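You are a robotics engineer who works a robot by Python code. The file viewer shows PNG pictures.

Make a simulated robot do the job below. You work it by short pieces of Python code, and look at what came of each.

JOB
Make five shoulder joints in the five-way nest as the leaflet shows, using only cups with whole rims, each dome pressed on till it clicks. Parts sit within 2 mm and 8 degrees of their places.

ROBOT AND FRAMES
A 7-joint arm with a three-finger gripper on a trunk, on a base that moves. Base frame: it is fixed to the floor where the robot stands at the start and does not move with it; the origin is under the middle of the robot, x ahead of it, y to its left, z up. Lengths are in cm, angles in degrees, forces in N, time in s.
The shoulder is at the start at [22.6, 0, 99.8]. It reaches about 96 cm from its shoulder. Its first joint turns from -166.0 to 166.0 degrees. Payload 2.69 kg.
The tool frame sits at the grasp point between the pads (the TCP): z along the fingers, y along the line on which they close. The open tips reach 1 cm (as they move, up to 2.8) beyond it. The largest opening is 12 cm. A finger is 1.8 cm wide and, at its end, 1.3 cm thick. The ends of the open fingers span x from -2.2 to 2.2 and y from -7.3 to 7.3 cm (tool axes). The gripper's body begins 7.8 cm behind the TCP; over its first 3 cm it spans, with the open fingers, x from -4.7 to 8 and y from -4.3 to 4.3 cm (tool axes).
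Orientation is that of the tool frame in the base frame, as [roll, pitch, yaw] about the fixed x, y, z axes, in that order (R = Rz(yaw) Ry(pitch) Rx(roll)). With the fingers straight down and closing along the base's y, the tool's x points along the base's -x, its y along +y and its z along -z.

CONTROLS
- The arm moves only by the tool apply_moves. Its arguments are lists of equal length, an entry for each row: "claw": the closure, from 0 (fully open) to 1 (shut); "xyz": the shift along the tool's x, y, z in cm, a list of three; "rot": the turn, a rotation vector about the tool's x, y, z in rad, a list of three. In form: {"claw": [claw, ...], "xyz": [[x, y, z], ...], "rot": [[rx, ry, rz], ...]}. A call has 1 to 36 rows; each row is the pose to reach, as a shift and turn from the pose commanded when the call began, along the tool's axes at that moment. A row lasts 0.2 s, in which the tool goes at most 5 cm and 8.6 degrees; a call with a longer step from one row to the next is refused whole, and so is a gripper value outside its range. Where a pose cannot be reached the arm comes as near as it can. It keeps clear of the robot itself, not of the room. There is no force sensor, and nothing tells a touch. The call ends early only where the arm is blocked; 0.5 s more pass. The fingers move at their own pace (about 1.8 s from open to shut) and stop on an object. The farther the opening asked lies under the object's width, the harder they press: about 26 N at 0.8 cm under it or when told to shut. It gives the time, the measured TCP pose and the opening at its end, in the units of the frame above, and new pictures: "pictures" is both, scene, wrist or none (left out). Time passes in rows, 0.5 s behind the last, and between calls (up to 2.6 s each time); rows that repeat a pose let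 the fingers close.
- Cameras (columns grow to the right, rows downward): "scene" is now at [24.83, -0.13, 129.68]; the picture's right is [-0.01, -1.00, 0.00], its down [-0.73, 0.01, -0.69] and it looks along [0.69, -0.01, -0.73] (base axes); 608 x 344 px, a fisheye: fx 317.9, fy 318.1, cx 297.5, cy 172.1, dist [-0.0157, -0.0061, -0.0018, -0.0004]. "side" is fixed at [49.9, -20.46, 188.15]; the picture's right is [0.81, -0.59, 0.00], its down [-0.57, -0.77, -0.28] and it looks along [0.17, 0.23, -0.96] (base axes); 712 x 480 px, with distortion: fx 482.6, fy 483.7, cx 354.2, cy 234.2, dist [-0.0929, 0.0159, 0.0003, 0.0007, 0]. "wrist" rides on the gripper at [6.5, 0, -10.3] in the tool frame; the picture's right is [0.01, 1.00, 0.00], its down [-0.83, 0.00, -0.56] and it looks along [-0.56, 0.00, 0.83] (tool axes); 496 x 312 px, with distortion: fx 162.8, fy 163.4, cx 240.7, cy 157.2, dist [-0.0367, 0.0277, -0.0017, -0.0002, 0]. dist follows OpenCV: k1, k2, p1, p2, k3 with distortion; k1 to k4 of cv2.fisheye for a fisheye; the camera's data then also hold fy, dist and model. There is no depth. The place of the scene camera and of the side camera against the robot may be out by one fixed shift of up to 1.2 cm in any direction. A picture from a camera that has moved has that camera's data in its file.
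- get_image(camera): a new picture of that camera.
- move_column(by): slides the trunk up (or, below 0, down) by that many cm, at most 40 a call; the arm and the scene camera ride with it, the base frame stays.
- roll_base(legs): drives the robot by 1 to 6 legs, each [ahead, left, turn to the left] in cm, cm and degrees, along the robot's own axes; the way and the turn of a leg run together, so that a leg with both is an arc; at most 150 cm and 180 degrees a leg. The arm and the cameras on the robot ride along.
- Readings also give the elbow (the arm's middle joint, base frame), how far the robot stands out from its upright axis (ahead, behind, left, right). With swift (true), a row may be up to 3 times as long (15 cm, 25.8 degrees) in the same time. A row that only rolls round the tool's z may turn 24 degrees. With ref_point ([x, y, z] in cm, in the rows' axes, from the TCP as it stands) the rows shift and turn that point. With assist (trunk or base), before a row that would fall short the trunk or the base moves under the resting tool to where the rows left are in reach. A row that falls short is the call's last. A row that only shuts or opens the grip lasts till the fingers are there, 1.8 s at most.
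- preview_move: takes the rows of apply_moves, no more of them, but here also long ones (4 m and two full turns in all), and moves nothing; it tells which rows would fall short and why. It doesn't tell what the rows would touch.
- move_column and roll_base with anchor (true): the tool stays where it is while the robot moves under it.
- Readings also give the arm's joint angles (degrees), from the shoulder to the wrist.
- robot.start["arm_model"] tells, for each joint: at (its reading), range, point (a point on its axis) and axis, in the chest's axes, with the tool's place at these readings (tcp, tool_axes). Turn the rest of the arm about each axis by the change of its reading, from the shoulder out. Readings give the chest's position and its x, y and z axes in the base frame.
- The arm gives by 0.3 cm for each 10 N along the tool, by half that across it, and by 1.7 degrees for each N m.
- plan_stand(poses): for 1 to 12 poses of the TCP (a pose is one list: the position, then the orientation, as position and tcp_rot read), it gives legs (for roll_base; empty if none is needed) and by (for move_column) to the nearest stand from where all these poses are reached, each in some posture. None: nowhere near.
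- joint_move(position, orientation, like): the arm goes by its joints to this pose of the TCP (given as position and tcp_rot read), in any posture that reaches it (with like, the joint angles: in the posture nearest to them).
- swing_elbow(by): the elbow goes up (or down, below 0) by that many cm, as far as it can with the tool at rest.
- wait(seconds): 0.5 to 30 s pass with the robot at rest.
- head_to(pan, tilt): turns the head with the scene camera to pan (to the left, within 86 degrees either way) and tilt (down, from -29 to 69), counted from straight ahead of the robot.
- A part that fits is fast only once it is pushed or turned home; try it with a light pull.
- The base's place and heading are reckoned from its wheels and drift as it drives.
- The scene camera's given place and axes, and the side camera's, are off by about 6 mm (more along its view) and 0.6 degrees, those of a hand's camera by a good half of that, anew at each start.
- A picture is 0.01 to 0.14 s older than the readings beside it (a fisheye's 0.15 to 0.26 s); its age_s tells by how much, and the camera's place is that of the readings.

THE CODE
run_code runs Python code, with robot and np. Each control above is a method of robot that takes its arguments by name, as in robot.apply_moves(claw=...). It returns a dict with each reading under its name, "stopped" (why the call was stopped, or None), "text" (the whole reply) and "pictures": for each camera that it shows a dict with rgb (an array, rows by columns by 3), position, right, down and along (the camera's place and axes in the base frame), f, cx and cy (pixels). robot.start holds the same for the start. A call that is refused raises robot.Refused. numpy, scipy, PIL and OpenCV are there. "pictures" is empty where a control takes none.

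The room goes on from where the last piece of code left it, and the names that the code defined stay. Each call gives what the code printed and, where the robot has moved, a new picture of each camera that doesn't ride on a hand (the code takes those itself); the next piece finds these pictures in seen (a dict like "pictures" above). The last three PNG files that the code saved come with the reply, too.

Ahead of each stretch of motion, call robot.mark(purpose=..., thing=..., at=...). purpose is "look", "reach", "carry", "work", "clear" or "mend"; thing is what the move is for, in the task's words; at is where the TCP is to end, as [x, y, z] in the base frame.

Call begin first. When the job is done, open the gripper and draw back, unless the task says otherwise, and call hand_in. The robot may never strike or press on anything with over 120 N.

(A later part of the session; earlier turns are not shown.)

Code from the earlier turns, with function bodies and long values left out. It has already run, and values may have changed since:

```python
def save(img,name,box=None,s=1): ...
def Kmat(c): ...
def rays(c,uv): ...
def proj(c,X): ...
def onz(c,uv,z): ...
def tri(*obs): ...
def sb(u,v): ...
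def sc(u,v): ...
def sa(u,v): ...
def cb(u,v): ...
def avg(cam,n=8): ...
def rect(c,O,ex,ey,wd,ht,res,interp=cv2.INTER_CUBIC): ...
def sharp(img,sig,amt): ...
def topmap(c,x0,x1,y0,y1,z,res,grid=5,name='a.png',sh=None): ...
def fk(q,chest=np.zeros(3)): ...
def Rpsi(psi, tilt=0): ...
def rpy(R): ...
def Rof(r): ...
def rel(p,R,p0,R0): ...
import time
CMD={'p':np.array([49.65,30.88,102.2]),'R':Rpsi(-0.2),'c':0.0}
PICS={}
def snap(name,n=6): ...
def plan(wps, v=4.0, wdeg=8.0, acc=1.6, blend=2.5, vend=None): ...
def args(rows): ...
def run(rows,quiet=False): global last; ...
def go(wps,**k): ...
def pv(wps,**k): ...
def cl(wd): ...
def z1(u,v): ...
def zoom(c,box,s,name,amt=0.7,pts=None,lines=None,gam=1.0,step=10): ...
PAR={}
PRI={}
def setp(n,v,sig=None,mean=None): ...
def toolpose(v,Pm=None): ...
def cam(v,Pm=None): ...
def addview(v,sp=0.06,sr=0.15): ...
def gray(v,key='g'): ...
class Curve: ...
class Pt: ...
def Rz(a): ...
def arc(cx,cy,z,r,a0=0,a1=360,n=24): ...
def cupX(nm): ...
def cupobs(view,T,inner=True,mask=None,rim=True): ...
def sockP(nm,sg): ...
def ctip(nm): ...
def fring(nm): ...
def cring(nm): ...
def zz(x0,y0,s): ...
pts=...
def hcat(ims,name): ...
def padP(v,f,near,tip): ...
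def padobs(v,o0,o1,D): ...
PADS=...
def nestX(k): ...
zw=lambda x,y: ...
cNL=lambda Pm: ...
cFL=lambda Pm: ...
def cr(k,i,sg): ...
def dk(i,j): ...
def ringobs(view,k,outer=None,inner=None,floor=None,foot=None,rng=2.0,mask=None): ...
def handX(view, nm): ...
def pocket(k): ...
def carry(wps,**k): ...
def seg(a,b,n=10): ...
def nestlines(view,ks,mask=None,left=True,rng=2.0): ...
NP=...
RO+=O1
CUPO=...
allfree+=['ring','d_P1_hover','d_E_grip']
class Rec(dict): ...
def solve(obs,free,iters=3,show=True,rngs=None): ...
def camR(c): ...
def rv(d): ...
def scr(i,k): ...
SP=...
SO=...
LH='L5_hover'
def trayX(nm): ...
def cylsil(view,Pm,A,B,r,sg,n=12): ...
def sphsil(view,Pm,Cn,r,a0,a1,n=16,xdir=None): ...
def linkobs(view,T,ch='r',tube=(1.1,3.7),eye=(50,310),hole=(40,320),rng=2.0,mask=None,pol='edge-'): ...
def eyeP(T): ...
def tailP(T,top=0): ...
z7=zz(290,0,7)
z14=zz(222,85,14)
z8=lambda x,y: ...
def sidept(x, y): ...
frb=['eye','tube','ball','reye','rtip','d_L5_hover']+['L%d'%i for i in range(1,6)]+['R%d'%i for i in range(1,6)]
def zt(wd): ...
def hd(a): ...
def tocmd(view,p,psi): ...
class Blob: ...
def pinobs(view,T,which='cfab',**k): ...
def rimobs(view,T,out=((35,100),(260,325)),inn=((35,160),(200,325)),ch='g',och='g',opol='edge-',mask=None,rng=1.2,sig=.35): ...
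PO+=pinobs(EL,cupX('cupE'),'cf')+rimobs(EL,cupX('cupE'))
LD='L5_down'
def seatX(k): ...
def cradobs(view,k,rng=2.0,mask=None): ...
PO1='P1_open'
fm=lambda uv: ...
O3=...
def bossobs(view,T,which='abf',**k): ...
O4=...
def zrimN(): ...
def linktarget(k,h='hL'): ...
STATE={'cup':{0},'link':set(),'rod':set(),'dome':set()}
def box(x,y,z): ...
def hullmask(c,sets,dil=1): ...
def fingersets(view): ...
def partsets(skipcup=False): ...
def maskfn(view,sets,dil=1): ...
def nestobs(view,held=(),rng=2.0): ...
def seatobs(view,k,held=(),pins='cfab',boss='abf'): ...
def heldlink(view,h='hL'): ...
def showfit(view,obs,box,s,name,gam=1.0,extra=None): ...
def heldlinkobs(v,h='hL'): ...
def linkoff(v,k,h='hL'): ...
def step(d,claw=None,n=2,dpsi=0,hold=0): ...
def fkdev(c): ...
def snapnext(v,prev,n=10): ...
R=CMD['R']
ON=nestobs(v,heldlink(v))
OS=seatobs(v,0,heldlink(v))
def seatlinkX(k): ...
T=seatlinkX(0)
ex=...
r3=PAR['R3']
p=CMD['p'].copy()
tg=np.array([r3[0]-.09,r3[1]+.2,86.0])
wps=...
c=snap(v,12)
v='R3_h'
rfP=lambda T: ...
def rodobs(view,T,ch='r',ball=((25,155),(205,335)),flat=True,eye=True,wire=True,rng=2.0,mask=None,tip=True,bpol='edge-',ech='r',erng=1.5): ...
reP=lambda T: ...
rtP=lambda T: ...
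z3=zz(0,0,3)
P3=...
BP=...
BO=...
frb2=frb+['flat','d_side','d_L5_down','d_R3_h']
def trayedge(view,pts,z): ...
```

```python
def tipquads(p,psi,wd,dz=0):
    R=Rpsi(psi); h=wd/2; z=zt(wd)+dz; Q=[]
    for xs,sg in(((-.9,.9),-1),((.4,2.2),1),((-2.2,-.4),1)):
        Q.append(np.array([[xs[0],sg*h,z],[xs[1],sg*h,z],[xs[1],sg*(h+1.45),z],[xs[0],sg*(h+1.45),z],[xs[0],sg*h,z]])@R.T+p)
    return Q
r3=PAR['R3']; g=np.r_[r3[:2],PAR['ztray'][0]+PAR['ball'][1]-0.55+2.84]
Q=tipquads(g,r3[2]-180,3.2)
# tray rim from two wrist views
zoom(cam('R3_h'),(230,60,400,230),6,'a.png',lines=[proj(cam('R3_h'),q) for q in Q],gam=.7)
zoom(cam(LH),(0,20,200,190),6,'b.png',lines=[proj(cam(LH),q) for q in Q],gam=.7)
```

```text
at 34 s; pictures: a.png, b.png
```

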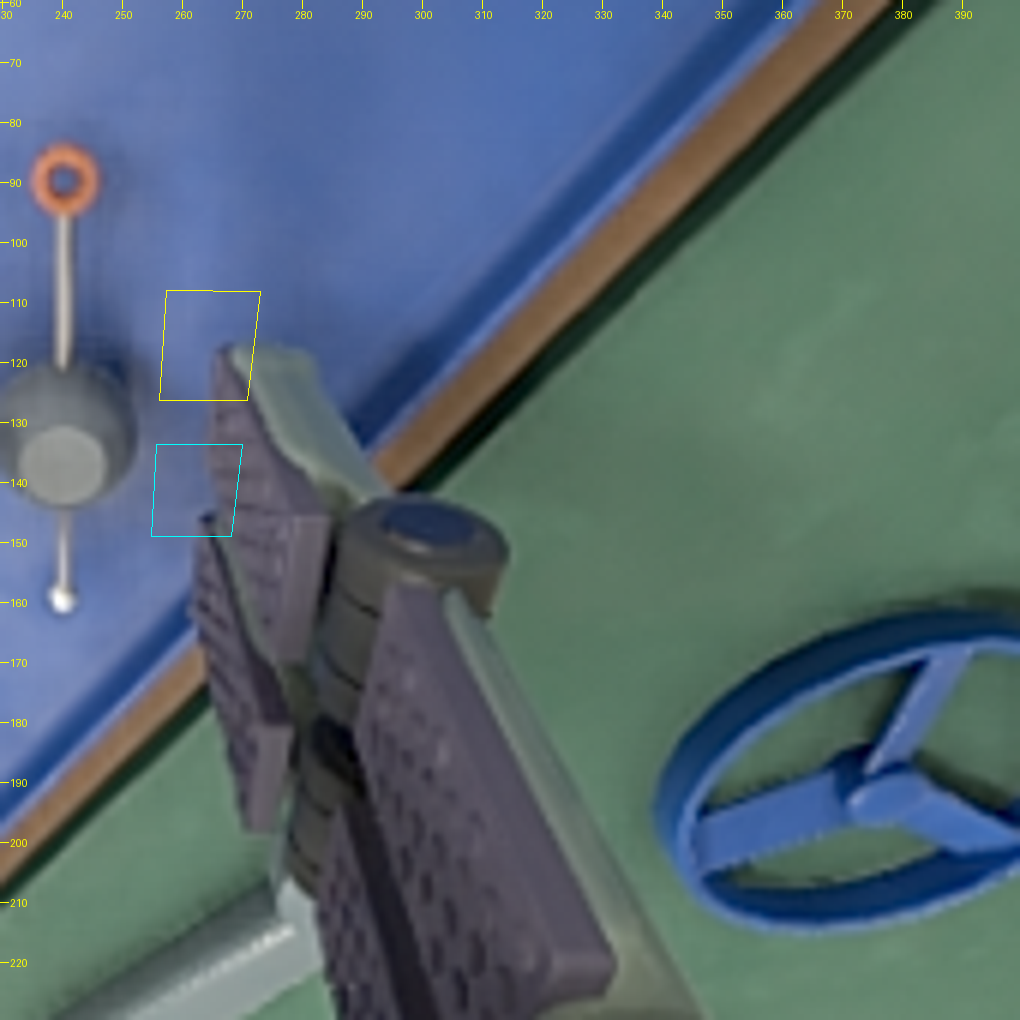

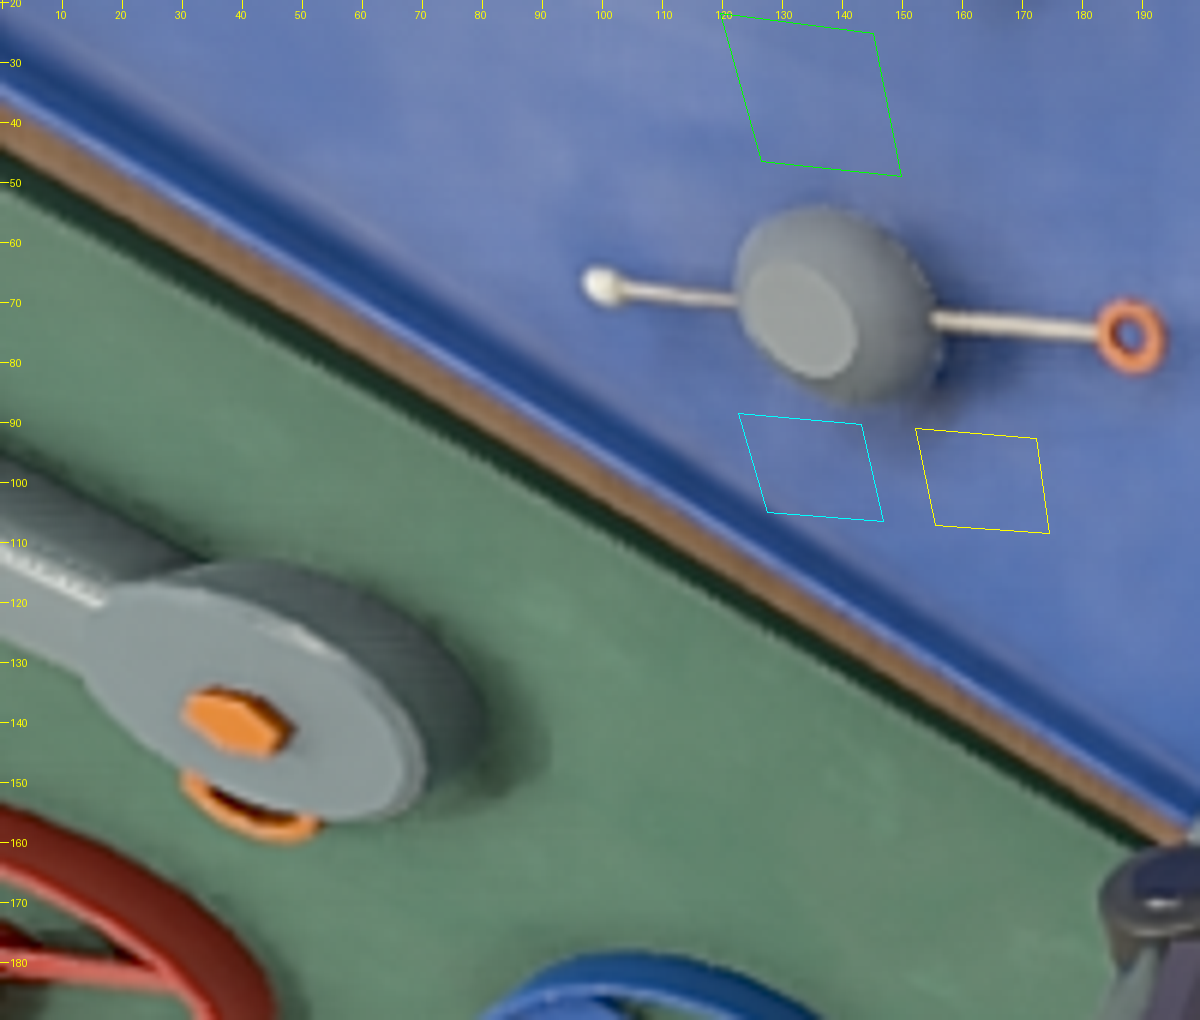

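```python
pg,Rg=tocmd('R3_h',g,r3[2]-180); print(pg)
run(plan([(pg+[0,0,1.3],Rg,cl(3.2)),(pg,Rg,cl(3.2))],v=1.5,acc=0.6,blend=.5))
snapnext('R3_d','R3_h')
run([(pg,Rg,cl(1.6))])
snapnext('R3_g','R3_d')
hcat([zoom(PICS[v],(200,80,290,190),8,None,gam=.8) for v in('R3_d','R3_g')],'a.png')
```

```text
[ 64.   -36.36  83.93]
t 35.4 n 4 cmd [ 64.   -36.36  83.93] err [-0.03  0.12 -0.01] rerr [ 0.18  0.08 -0.17] w 3.19 
  q [105.3, 104.7, -90.2, 103.7, -75.5, 86.5, -25.1] elbow [28.13, -31.45, 108.92] chest [24.13, 3.03, 99.75]
t 36.6 n 1 cmd [ 64.   -36.36  83.93] err [-0.03  0.13 -0.06] rerr [ 0.22 -0.01 -0.17] w 2.32 
  q [105.2, 104.6, -90.2, 103.7, -75.6, 86.4, -25.0] elbow [28.13, -31.45, 108.92] chest [24.13, 3.04, 99.75]
at 37 s; pictures: scene, side, a.png
```

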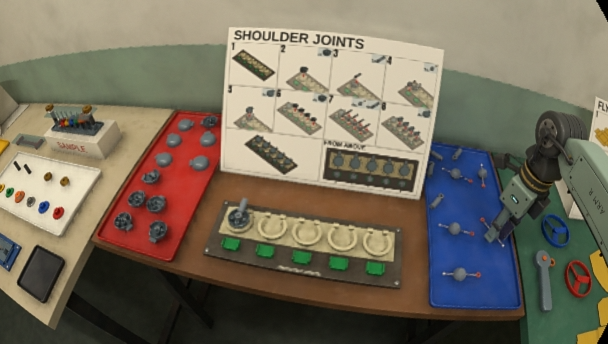

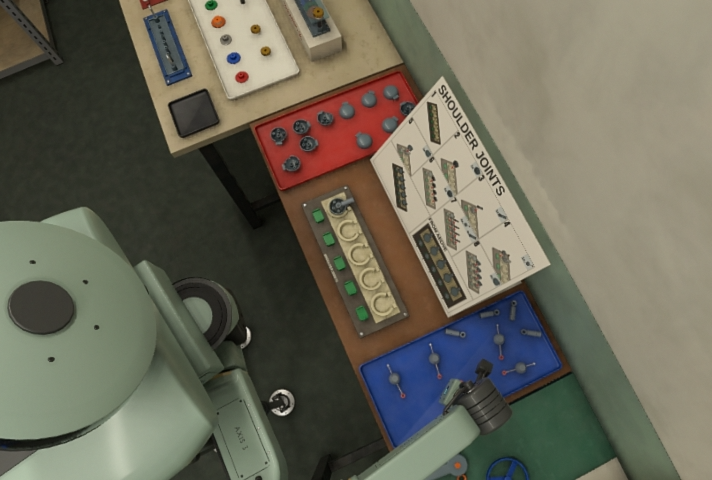

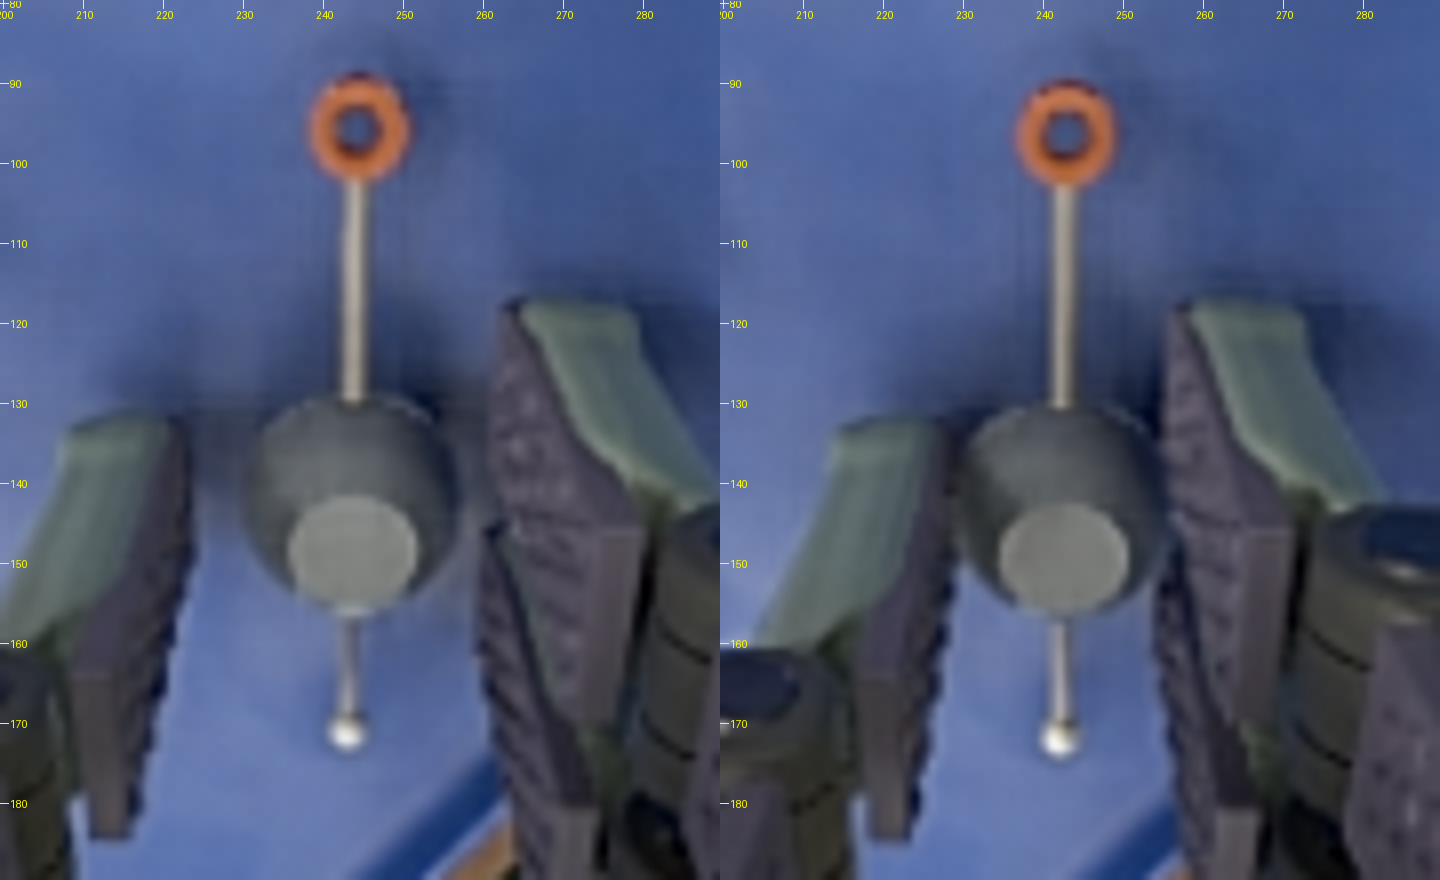

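```python
O5=[]
for vv in('R3_d','R3_g'):
    for n in('R1','R2'): O5+=rodobs(vv,trayX(n))
O5+=rodobs('R3_d',trayX('R3'))
solve(O5,['d_R3_d','d_R3_g'])
solve(BP+BO+P3+SP+SO+O5,frb2+['d_R3_d','d_R3_g'],show=['ball','flat','reye','rtip','d_R3_h','d_R3_d','d_R3_g'])
def rodhandX(view,h='hR'):
    T=handX(view,h); return lambda Pm,X:T(Pm,np.atleast_2d(X)-[0,0,Pm['ball'][1]])
def heldrodobs(v,h='hR',**k): return rodobs(v,rodhandX(v,h),ball=None,**k)
zh_=PAR['ztray'][0]+PAR['ball'][1]-toolpose('R3_g')[0][2]
setp('hR',[0,0,zh_,0,0,180],[.5,.5,.04,4,2,8])
OR=heldrodobs('R3_g'); solve(OR,['hR'])
def rodtarget(k,h='hR'):
    pin=seatX(k)(PAR,[-1.075,0,0])[0]; hh=PAR[h]; psi=PAR['nest'][2]-hh[5]
    e=(Rz(hh[5])@rv([hh[3],hh[4],0]))@np.array([PAR['reye'][0],0,0])+hh[:3]
    return pin-Rz(psi)@e,psi
q,psi=rodtarget(0); print(q,psi)
```

```text
rms 1.1 n 358
   d_R3_d [0.067, -0.337, -0.097, -0.011, 0.238, -0.239] +- [0.01, 0.01, 0.01, 0.08, 0.06, 0.04]
   d_R3_g [0.065, -0.316, -0.165, -0.058, 0.286, -0.219] +- [0.01, 0.01, 0.02, 0.09, 0.08, 0.05]
rms 1.13 n 1525
   ball [1.178, 1.178, 0.664] +- [0.0, 0.05, 0.0]
   flat [1.039] +- [0.01]
   reye [3.912, 0.336, 0.95, 0.044] +- [0.01, 0.0, 0.4, 0.01]
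   rtip [-3.173, 0.95] +- [0.01, 0.4]
   d_R3_h [0.136, -0.434, -0.239, -0.172, 0.224, 0.008] +- [0.04, 0.04, 0.05, 0.14, 0.12, 0.08]
   d_R3_d [0.047, -0.338, -0.099, -0.056, 0.236, -0.271] +- [0.03, 0.04, 0.04, 0.09, 0.09, 0.08]
   d_R3_g [0.049, -0.322, -0.157, -0.094, 0.257, -0.256] +- [0.04, 0.04, 0.04, 0.1, 0.09, 0.08]
rms 0.54 n 49
   hR [-0.033, 0.021, -2.342, 0.818, -0.681, 180.393] +- [0.02, 0.01, 0.03, 0.69, 0.84, 0.15]
[64.57 13.8  85.22] -192.51681103798882
at 37 s; pictures: none, as the robot has not moved
```

```python
robot.mark(purpose='carry',thing='ball rod onto the front pin of cup 1',at=[float(q[0]),float(q[1]),85.25])
cg=CMD['c']; p=CMD['p'].copy()
wps=[([p[0],p[1],88.3],CMD['R'],cg),([q[0],q[1],88.5],Rpsi(psi),cg),([q[0],q[1]+.05,86.2],Rpsi(psi),cg)]
pv(wps,v=4.6,vend=.9); go(wps,v=4.6,vend=0.9)
v='Q1_a'; c=snap(v,12); addview(v,.2,.3); save(c['rgb'],'a.png',None,3); zoom(c,(190,50,300,190),9,'b.png',gam=.8)
```

```text
17 every row is in reach
t 40.5 n 17 cmd [64.57 13.85 86.2 ] err [-0.09  0.02  0.15] rerr [ 0.1  -0.02  0.12] w 2.32 
  q [51.3, 107.3, -78.3, 135.4, -69.5, 85.7, 97.4] elbow [58.23, -21.61, 111.64] chest [24.13, 3.04, 99.8]
at 40 s; pictures: scene, side, a.png, b.png
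```

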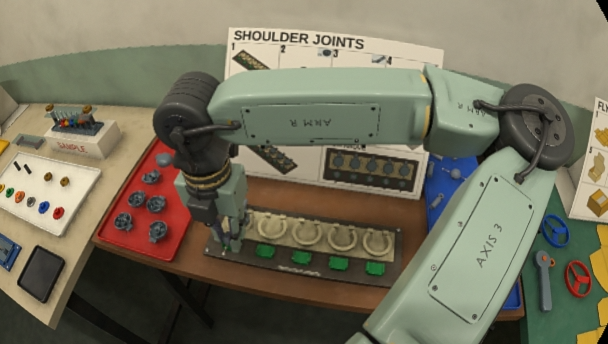

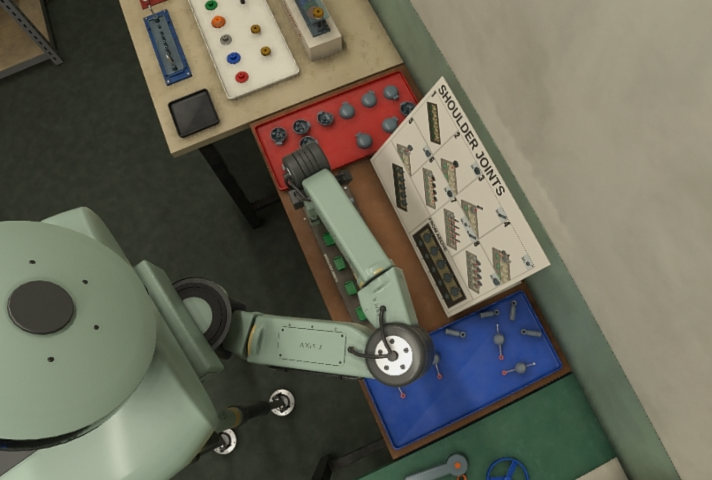

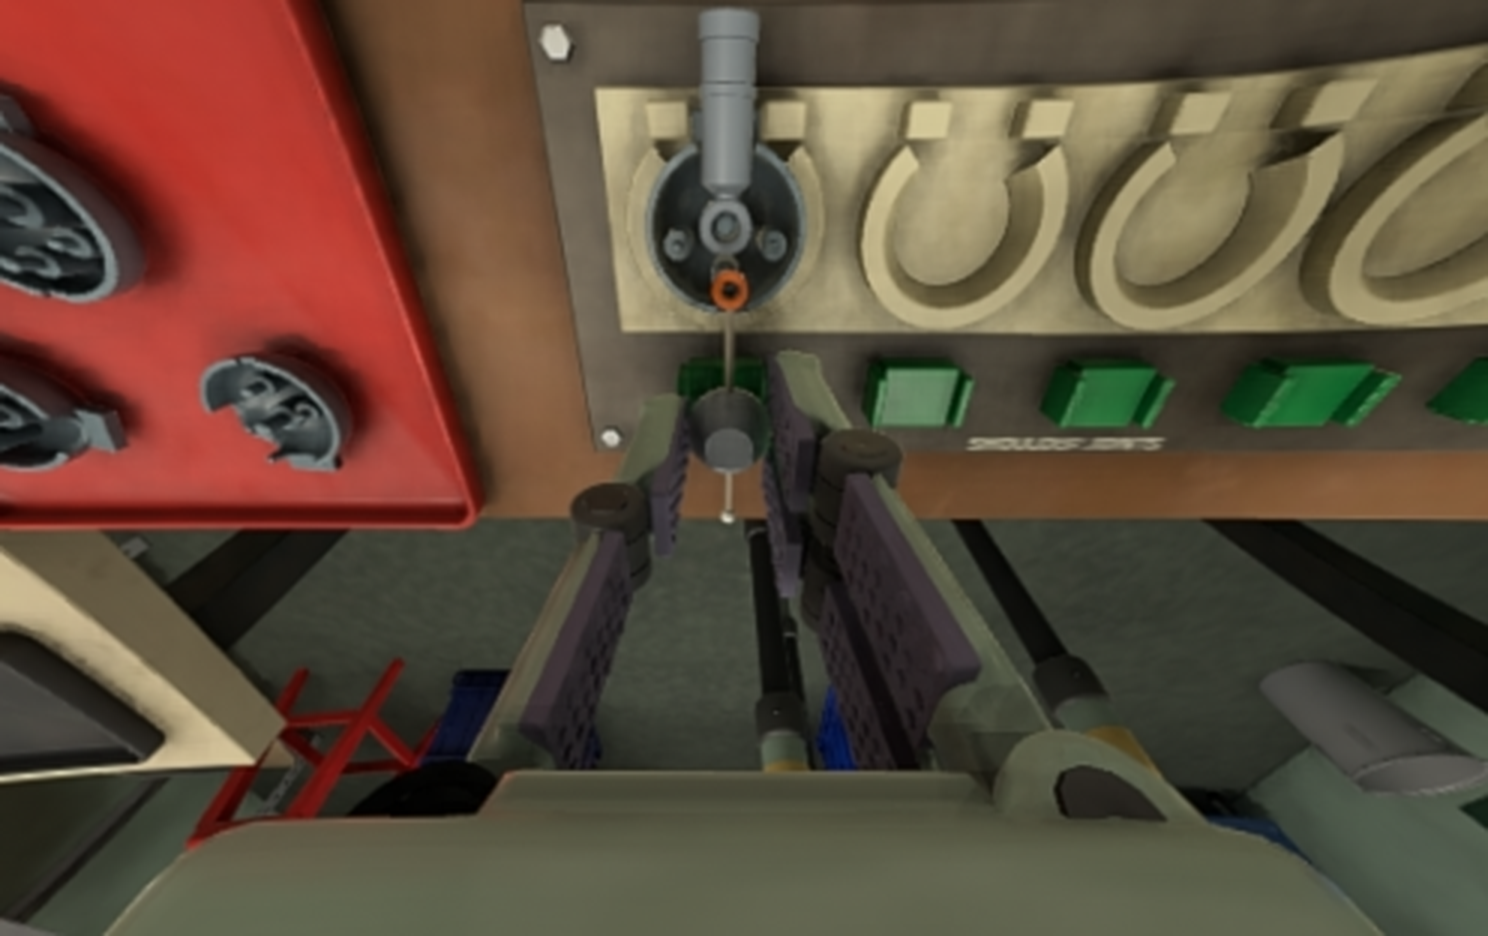

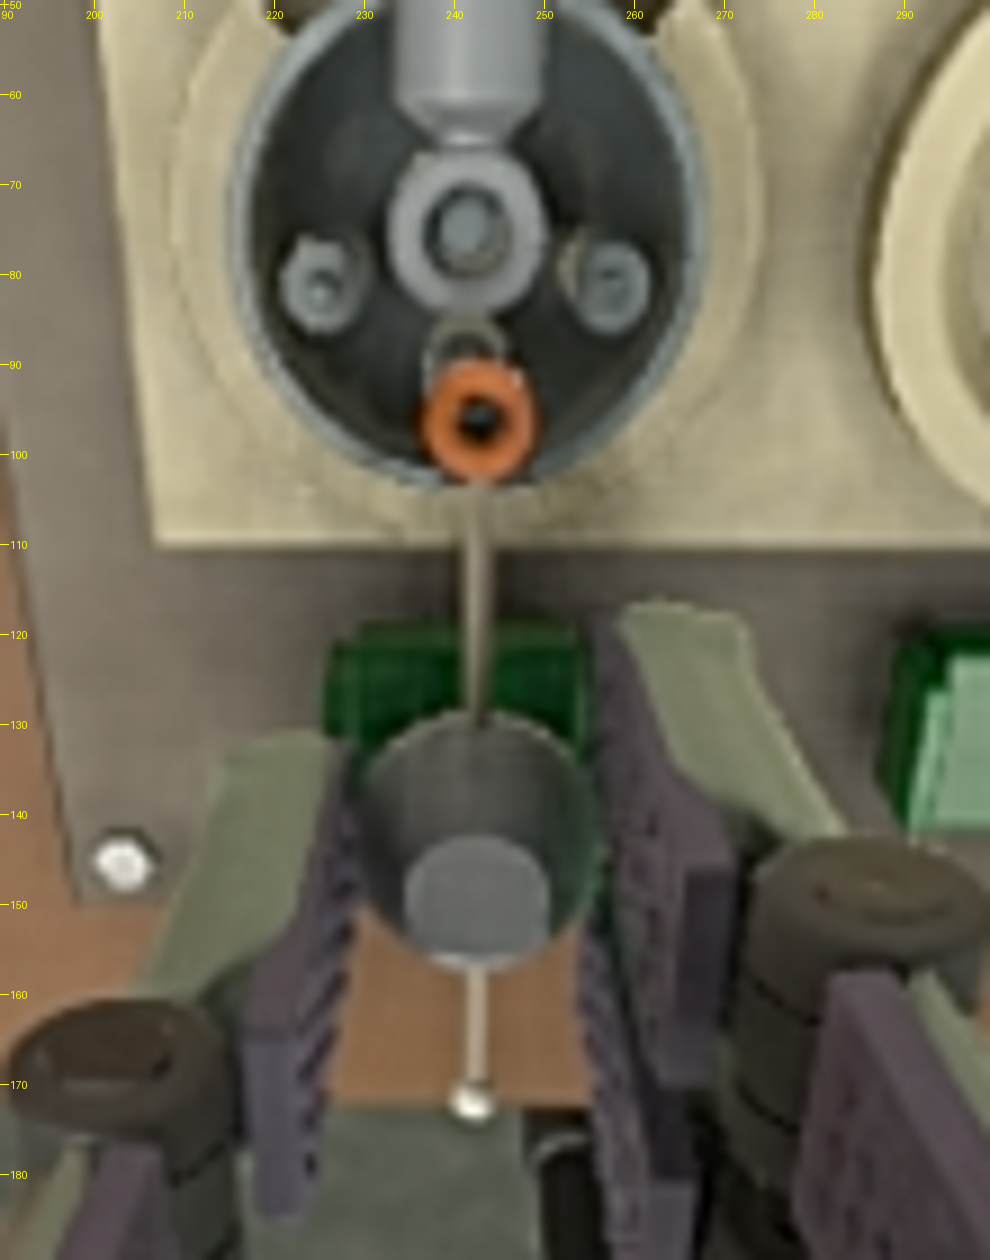

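```python
v='Q1_a'
def heldrod(view,h='hR'):
    T=handX(view,h); return [T(PAR,np.r_[arc(0,0,0,1.25),arc(0,0,.7,1.05),arc(0,0,1.05,.7),arc(0,0,-.7,1.05)]),T(PAR,box([-3.4,3.5],[-.15,.15],[-.1,.1])),T(PAR,arc(3.91,0,0,.48))]
ONq=nestobs(v,heldrod(v),rng=3); OSq=seatobs(v,0,heldrod(v),pins='ab',boss='ab')+pinobs(v,seatX(0),'c')
solve(ONq+OSq,['d_'+v])
ONq=nestobs(v,heldrod(v),rng=1.8)
STATE['link'].discard(0)
NV=[]
for vv in('K1_a','K1_b','K1_c'): NV+=nestobs(vv,heldlink(vv))+seatobs(vv,0,heldlink(vv))
NV+=nestobs(PO1)
STATE['link'].add(0)
for vv in('K1_a','K1_b','K1_c','Q1_a','P1_open'): PRI['d_'+vv]=(np.zeros(6),np.array([.1]*3+[.2]*3))
for vv in('look1','E_hover','E_low','E_grip','P1_hover'): PRI['d_'+vv]=(np.zeros(6),np.array([.08]*3+[.2]*3))
bigfree=allfree+['d_K1_a','d_K1_b','d_K1_c','d_Q1_a','d_P1_open','crad2','seat0','hcup','pins','rimio','screw']
SPw=[o for o in SP if o.view!='S1']
t0=time.time()
he_old=PAR['he'].copy(); intr_old=PAR['intr'].copy()
solve(PADS+pts+CUPO+PO+NP+RO+O3+O4+NV+ONq+OSq+SPw,bigfree,show=[n for n in bigfree if not n.startswith('cup')]); print(time.time()-t0)
showfit(v,ONq+OSq,(180,0,496,170),5,'a.png',gam=.8)
```

```text
rms 0.89 n 253
   d_Q1_a [-0.087, -0.148, 0.027, 0.649, 0.444, 0.005] +- [0.01, 0.01, 0.02, 0.07, 0.1, 0.03]
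rms 0.71 n 4121
   he [0.236, -0.214, 0.279, 0.012, 0.78, -0.131] +- [0.03, 0.02, 0.09, 0.06, 0.1, 0.09]
   d_look1 [-0.021, 0.031, -0.143, 0.209, 0.08, -0.161] +- [0.04, 0.04, 0.04, 0.08, 0.11, 0.07]
   d_E_hover [0.002, 0.06, 0.044, -0.031, -0.023, 0.171] +- [0.04, 0.04, 0.03, 0.08, 0.09, 0.07]
   zrim [81.921] +- [0.09]
   sock [-0.307, 1.21, 0.006, 0.253] +- [0.0, 0.0, 0.0, 0.0]
   cboss [0.178, -0.322, 0.34, 0.471] +- [0.01, 0.01, 0.0, 0.04]
   fboss [-1.059, -0.129, 0.271, 0.2] +- [0.01, 0.01, 0.0, 0.5]
   d_E_low [0.014, -0.009, 0.018, -0.047, 0.056, -0.077] +- [0.04, 0.04, 0.03, 0.08, 0.08, 0.07]
   pad [0.891, 1.305, 4.717, 0.15] +- [0.01, 0.01, 0.03, 0.02]
   zt_start2 [0.977] +- [0.07]
   zt_look1 [2.052] +- [0.08]
   zt_E_hover [2.71] +- [0.08]
   rim [1.896] +- [0.01]
   intr [-0.456, -0.587, -1.187] +- [0.19, 0.15, 0.34]
   nest [69.495, 12.821, -12.108] +- [0.03, 0.04, 0.1]
   pitch [6.221] +- [0.02]
   cream [-3.003, 2.985, 3.187] +- [0.01, 0.01, 0.01]
   crad [-5.799, -4.111, 1.481, 82.308] +- [0.02, 0.02, 0.01, 0.09]
   dark [-7.581, 4.624, 4.749, 80.825, 80.033] +- [0.03, 0.04, 0.03, 0.1, 0.11]
   floor [1.531, 81.321] +- [0.01, 0.09]
   ring [2.601, 2.018, 82.115] +- [0.01, 0.01, 0.09]
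   d_P1_hover [0.009, 0.046, -0.039, 0.023, -0.036, -0.041] +- [0.04, 0.04, 0.03, 0.07, 0.11, 0.06]
   d_E_grip [-0.041, -0.017, 0.069, 0.038, 0.016, 0.255] +- [0.04, 0.04, 0.03, 0.1, 0.09, 0.08]
   d_K1_a [0.044, 0.001, 0.081, -0.128, 0.0, 0.007] +- [0.04, 0.04, 0.03, 0.09, 0.11, 0.07]
   d_K1_b [0.017, -0.071, -0.001, -0.106, -0.057, -0.07] +- [0.04, 0.04, 0.03, 0.09, 0.11, 0.07]
   d_K1_c [0.03, -0.054, 0.017, -0.103, -0.161, -0.047] +- [0.04, 0.04, 0.03, 0.09, 0.11, 0.07]
   d_Q1_a [-0.039, -0.067, 0.003, 0.316, 0.463, 0.021] +- [0.05, 0.04, 0.03, 0.1, 0.13, 0.07]
   d_P1_open [0.006, 0.015, -0.017, 0.027, 0.014, -0.176] +- [0.04, 0.04, 0.03, 0.09, 0.11, 0.07]
   crad2 [1.466, -3.946, 81.852] +- [0.01, 0.01, 0.09]
   seat0 [0.0, -0.029, -0.004, -0.034, 0.404, -0.219] +- [0.01, 0.0, 0.02, 0.34, 0.39, 0.24]
   hcup [1.601] +- [0.03]
   pins [0.164, 0.53, -1.096, 0.467, -0.29, 1.226, 0.31] +- [0.01, 0.02, 0.01, 0.01, 0.06, 0.02, 0.19]
   rimio [2.005, 1.812] +- [0.01, 0.01]
   screw [-6.82, 3.803, 4.032, 81.174] +- [0.03, 0.05, 0.03, 0.1]
29.119058847427368
at 40 s; pictures: a.png
```

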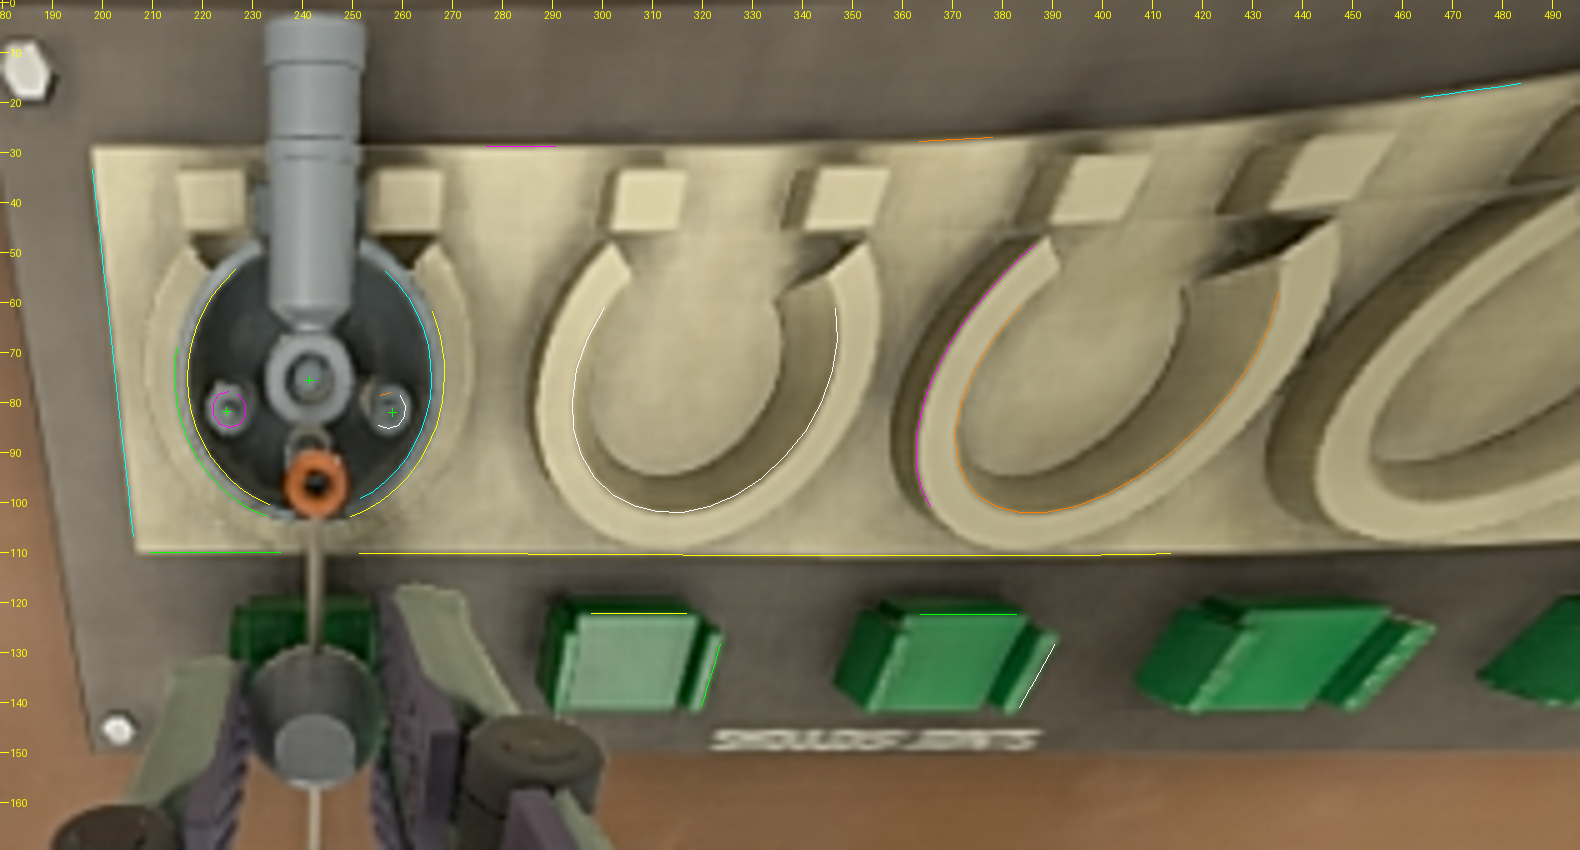

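```python
def zt(wd): return -3.67+np.sqrt(6.484**2-(wd/2-1.447)**2)
solve(BP+BO+P3+SP+SO+O5,frb2+['d_R3_d','d_R3_g'],show=['eye','tube','ball','flat','reye','rtip','d_L5_hover','d_L5_down','d_R3_h','d_R3_d','d_R3_g','d_side'])
zh_=PAR['ztray'][0]+PAR['ball'][1]-toolpose('R3_g')[0][2]
setp('hR',[0,0,zh_,0,0,180],[.5,.5,.04,4,2,8]); solve(heldrodobs('R3_g'),['hR'])
PRI['hR']=(PAR['hR'].copy(),np.array([.1,.1,.03,1,1,1]))
v='Q1_a'
def heldrodobs2(v,h='hR'): return heldrodobs(v,h,ech='rg',wire=False,tip=False)+[Blob(v,lambda Pm:rodhandX(v,h)(Pm,[Pm['rtip'][0],0,Pm['ball'][1]]),'b',rng=2,sm=1.5,sig=.5)]
OR=heldrodobs2(v); solve(OR,['hR'])
def rodoff(v,k,h='hR'):
    T=handX(v,h); e=T(PAR,[PAR['reye'][0],0,0])[0]; pin=seatX(k)(PAR,[-1.08,0,.46])[0]; d=pin-e; Rn=Rz(PAR['nest'][2])
    b=T(PAR,[0,0,0])[0]; db=nestX(k)(PAR,[-4.99,0,zrimN()])[0]-b
    print('pin top - eye centre (base)',np.round(d,3),' nest axes',np.round(Rn.T@d,3),' ball place - ball',np.round(Rn.T@db,2)); return d,db
d,db=rodoff(v,0)
showfit(v,OR+OSq,(205,55,280,180),9,'a.png',gam=.8)
```

```text
rms 1.13 n 1529
   eye [0.626, 0.3, 0.865] +- [0.0, 0.0, 0.01]
   tube [0.552, 3.864] +- [0.0, 0.03]
   ball [1.18, 1.151, 0.665] +- [0.0, 0.05, 0.0]
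   flat [1.038] +- [0.01]
   reye [3.911, 0.336, 0.95, 0.041] +- [0.01, 0.0, 0.4, 0.01]
   rtip [-3.2, 0.95] +- [0.01, 0.4]
   d_L5_hover [0.092, -0.136, -0.11, -0.068, -0.031, 0.016] +- [0.04, 0.04, 0.04, 0.13, 0.1, 0.08]
   d_L5_down [0.113, -0.267, -0.239, -0.086, -0.157, 0.283] +- [0.03, 0.04, 0.04, 0.11, 0.09, 0.08]
   d_R3_h [0.195, -0.355, -0.201, -0.156, 0.176, 0.022] +- [0.04, 0.04, 0.05, 0.14, 0.12, 0.08]
   d_R3_d [0.099, -0.252, -0.068, -0.077, 0.228, -0.25] +- [0.03, 0.04, 0.04, 0.09, 0.09, 0.07]
   d_R3_g [0.096, -0.231, -0.134, -0.106, 0.263, -0.245] +- [0.04, 0.04, 0.04, 0.1, 0.09, 0.08]
   d_side [0.216, 0.146, 0.822, -0.149, 0.089, -0.062] +- [0.57, 0.26, 0.21, 0.14, 0.31, 0.04]
rms 0.52 n 49
   hR [0.012, 0.015, -2.397, 1.078, -0.783, 180.267] +- [0.02, 0.01, 0.03, 0.69, 0.82, 0.15]
rms 1.56 n 37
   hR [0.022, 0.028, -2.357, 0.702, -0.033, 180.246] +- [0.02, 0.02, 0.02, 0.8, 0.66, 0.24]
pin top - eye centre (base) [ 0.13  0.08 -0.43]  nest axes [ 0.11  0.11 -0.43]  ball place - ball [ 0.11  0.12 -0.92]
at 40 s; pictures: a.png
```

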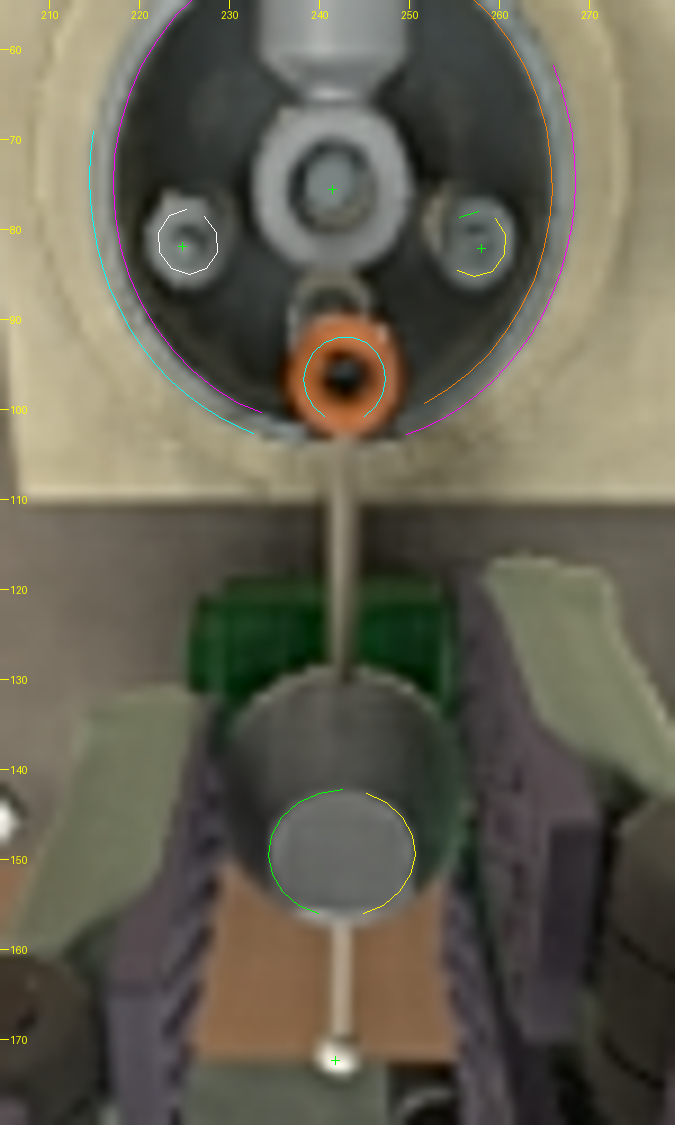

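```python
step([0.13,0.08,-0.2])
def rodcheck(v,prev,k,h='hR'):
    if prev: snapnext(v,prev)
    ON=nestobs(v,heldrod(v,h)); OS=seatobs(v,k,heldrod(v,h),pins='ab',boss='ab')+pinobs(v,seatX(k),'c'); solve(ON+OS,['d_'+v])
    OR=heldrodobs2(v,h); solve(OR,[h]); d=rodoff(v,k,h)
    hcat([showfit(v,OR+OS,(205,55,280,180),9,None,gam=.8),zoom(PICS[v],(220,60,265,115),16,None,gam=.7)],'a.png'); return d
d,db=rodcheck('Q1_b','Q1_a',0)
```

```text
t 41.2 n 2 cmd [64.7  13.93 86.  ] err [0.02 0.12 0.12] rerr [-0.    0.    0.12] w 2.32 
  q [51.0, 107.3, -78.7, 135.2, -69.8, 85.5, 97.4] elbow [58.24, -21.54, 111.38] chest [24.13, 3.04, 99.8]
rms 0.56 n 257
   d_Q1_b [0.002, -0.066, 0.03, 0.376, 0.561, 0.027] +- [0.01, 0.01, 0.01, 0.06, 0.08, 0.03]
rms 1.45 n 37
   hR [0.026, 0.027, -2.36, 0.69, -0.008, 180.225] +- [0.02, 0.02, 0.02, 0.8, 0.66, 0.24]
pin top - eye centre (base) [-0.03 -0.   -0.24]  nest axes [-0.03 -0.01 -0.24]  ball place - ball [-0.03  0.01 -0.75]
at 41 s; pictures: scene, side, a.png
```

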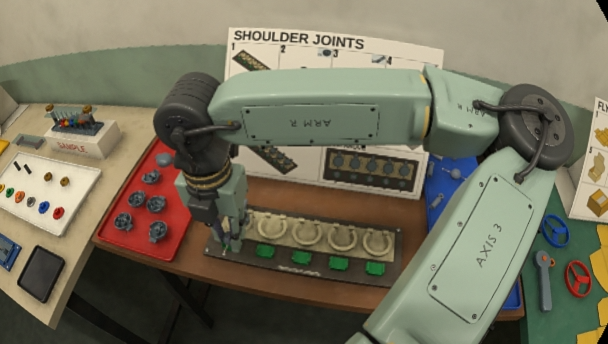

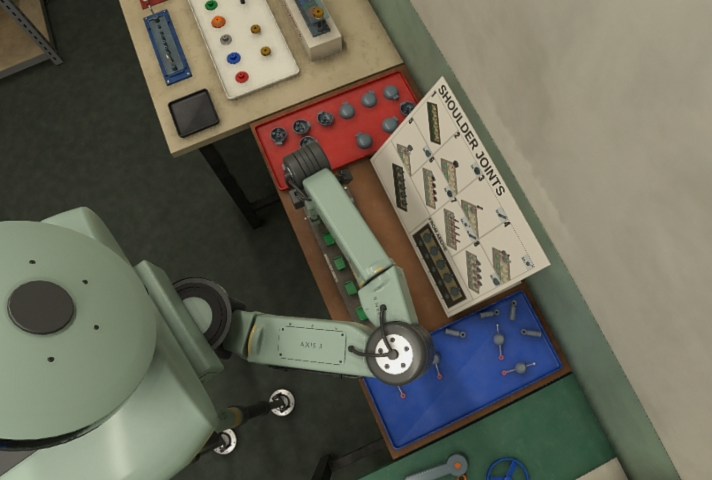

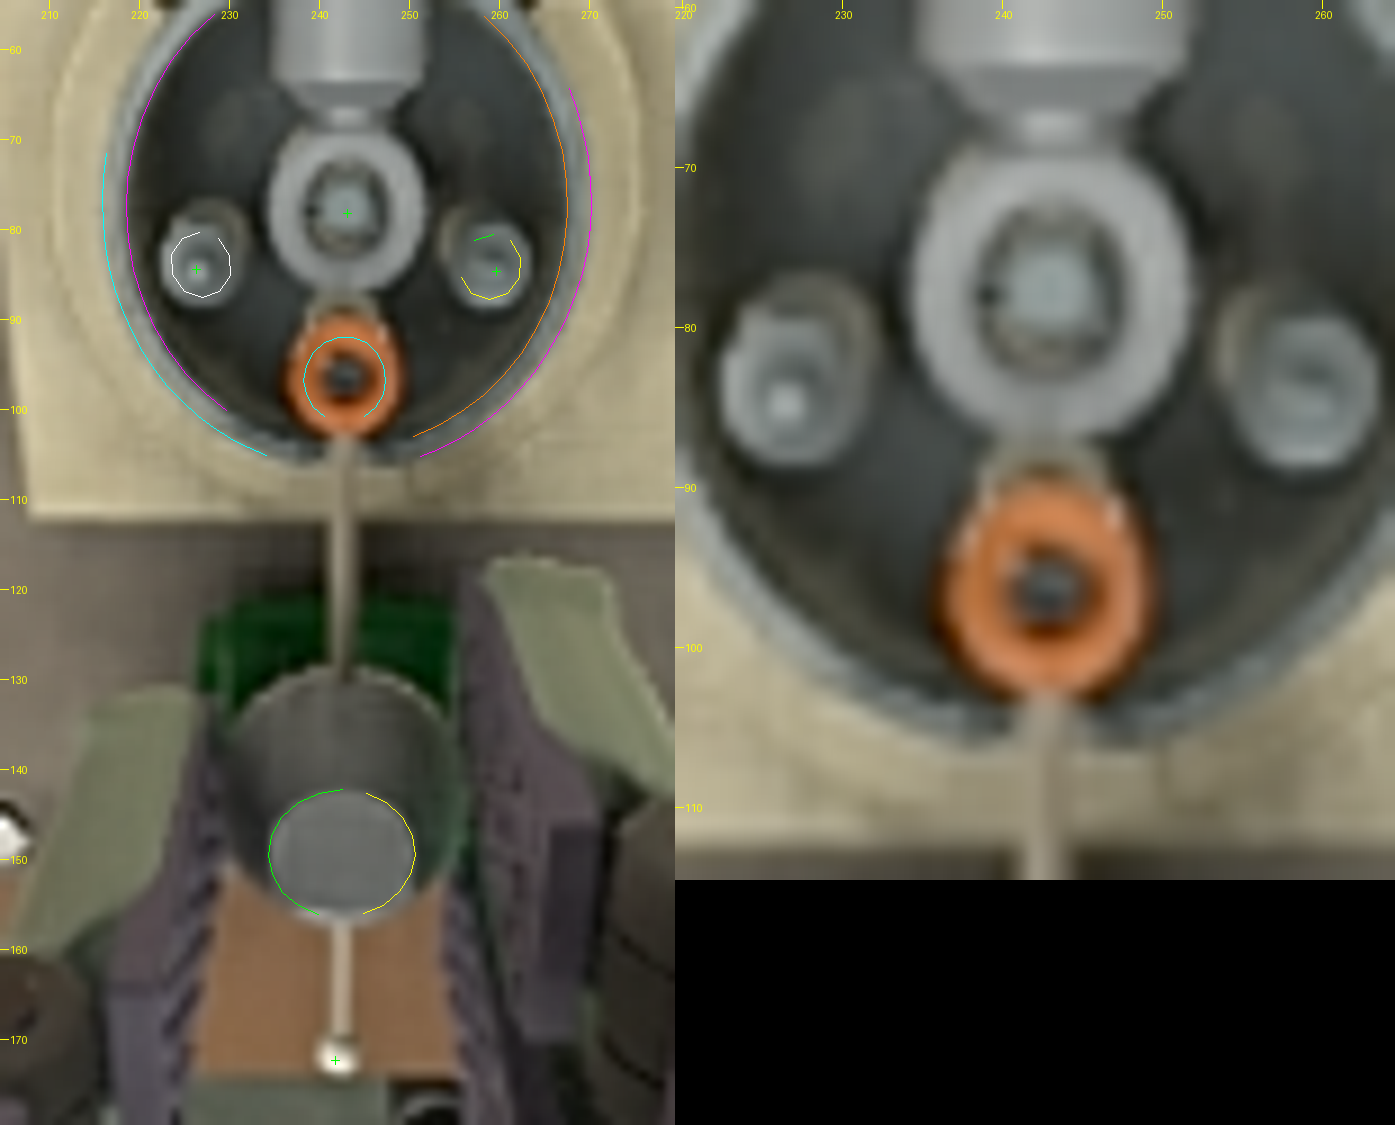

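```python
step([-0.02,0.02,-0.68],n=4)
d,db=rodcheck('Q1_c','Q1_b',0)
```

```text
t 42.2 n 4 cmd [64.68 13.95 85.32] err [0.05 0.02 0.  ] rerr [ 0.1  -0.02  0.12] w 2.32 
  q [50.9, 107.0, -79.8, 135.4, -70.8, 84.9, 97.5] elbow [58.24, -21.28, 111.09] chest [24.06, 2.96, 99.8]
rms 0.68 n 251
   d_Q1_c [0.05, -0.088, 0.069, 0.408, 0.6, 0.027] +- [0.01, 0.0, 0.01, 0.06, 0.08, 0.03]
rms 1.49 n 37
   hR [0.022, 0.029, -2.357, 0.63, -0.217, 180.176] +- [0.02, 0.02, 0.02, 0.8, 0.66, 0.24]
pin top - eye centre (base) [-0.06  0.    0.39]  nest axes [-0.06 -0.01  0.39]  ball place - ball [-0.06  0.   -0.11]
at 42 s; pictures: scene, side, a.png
```

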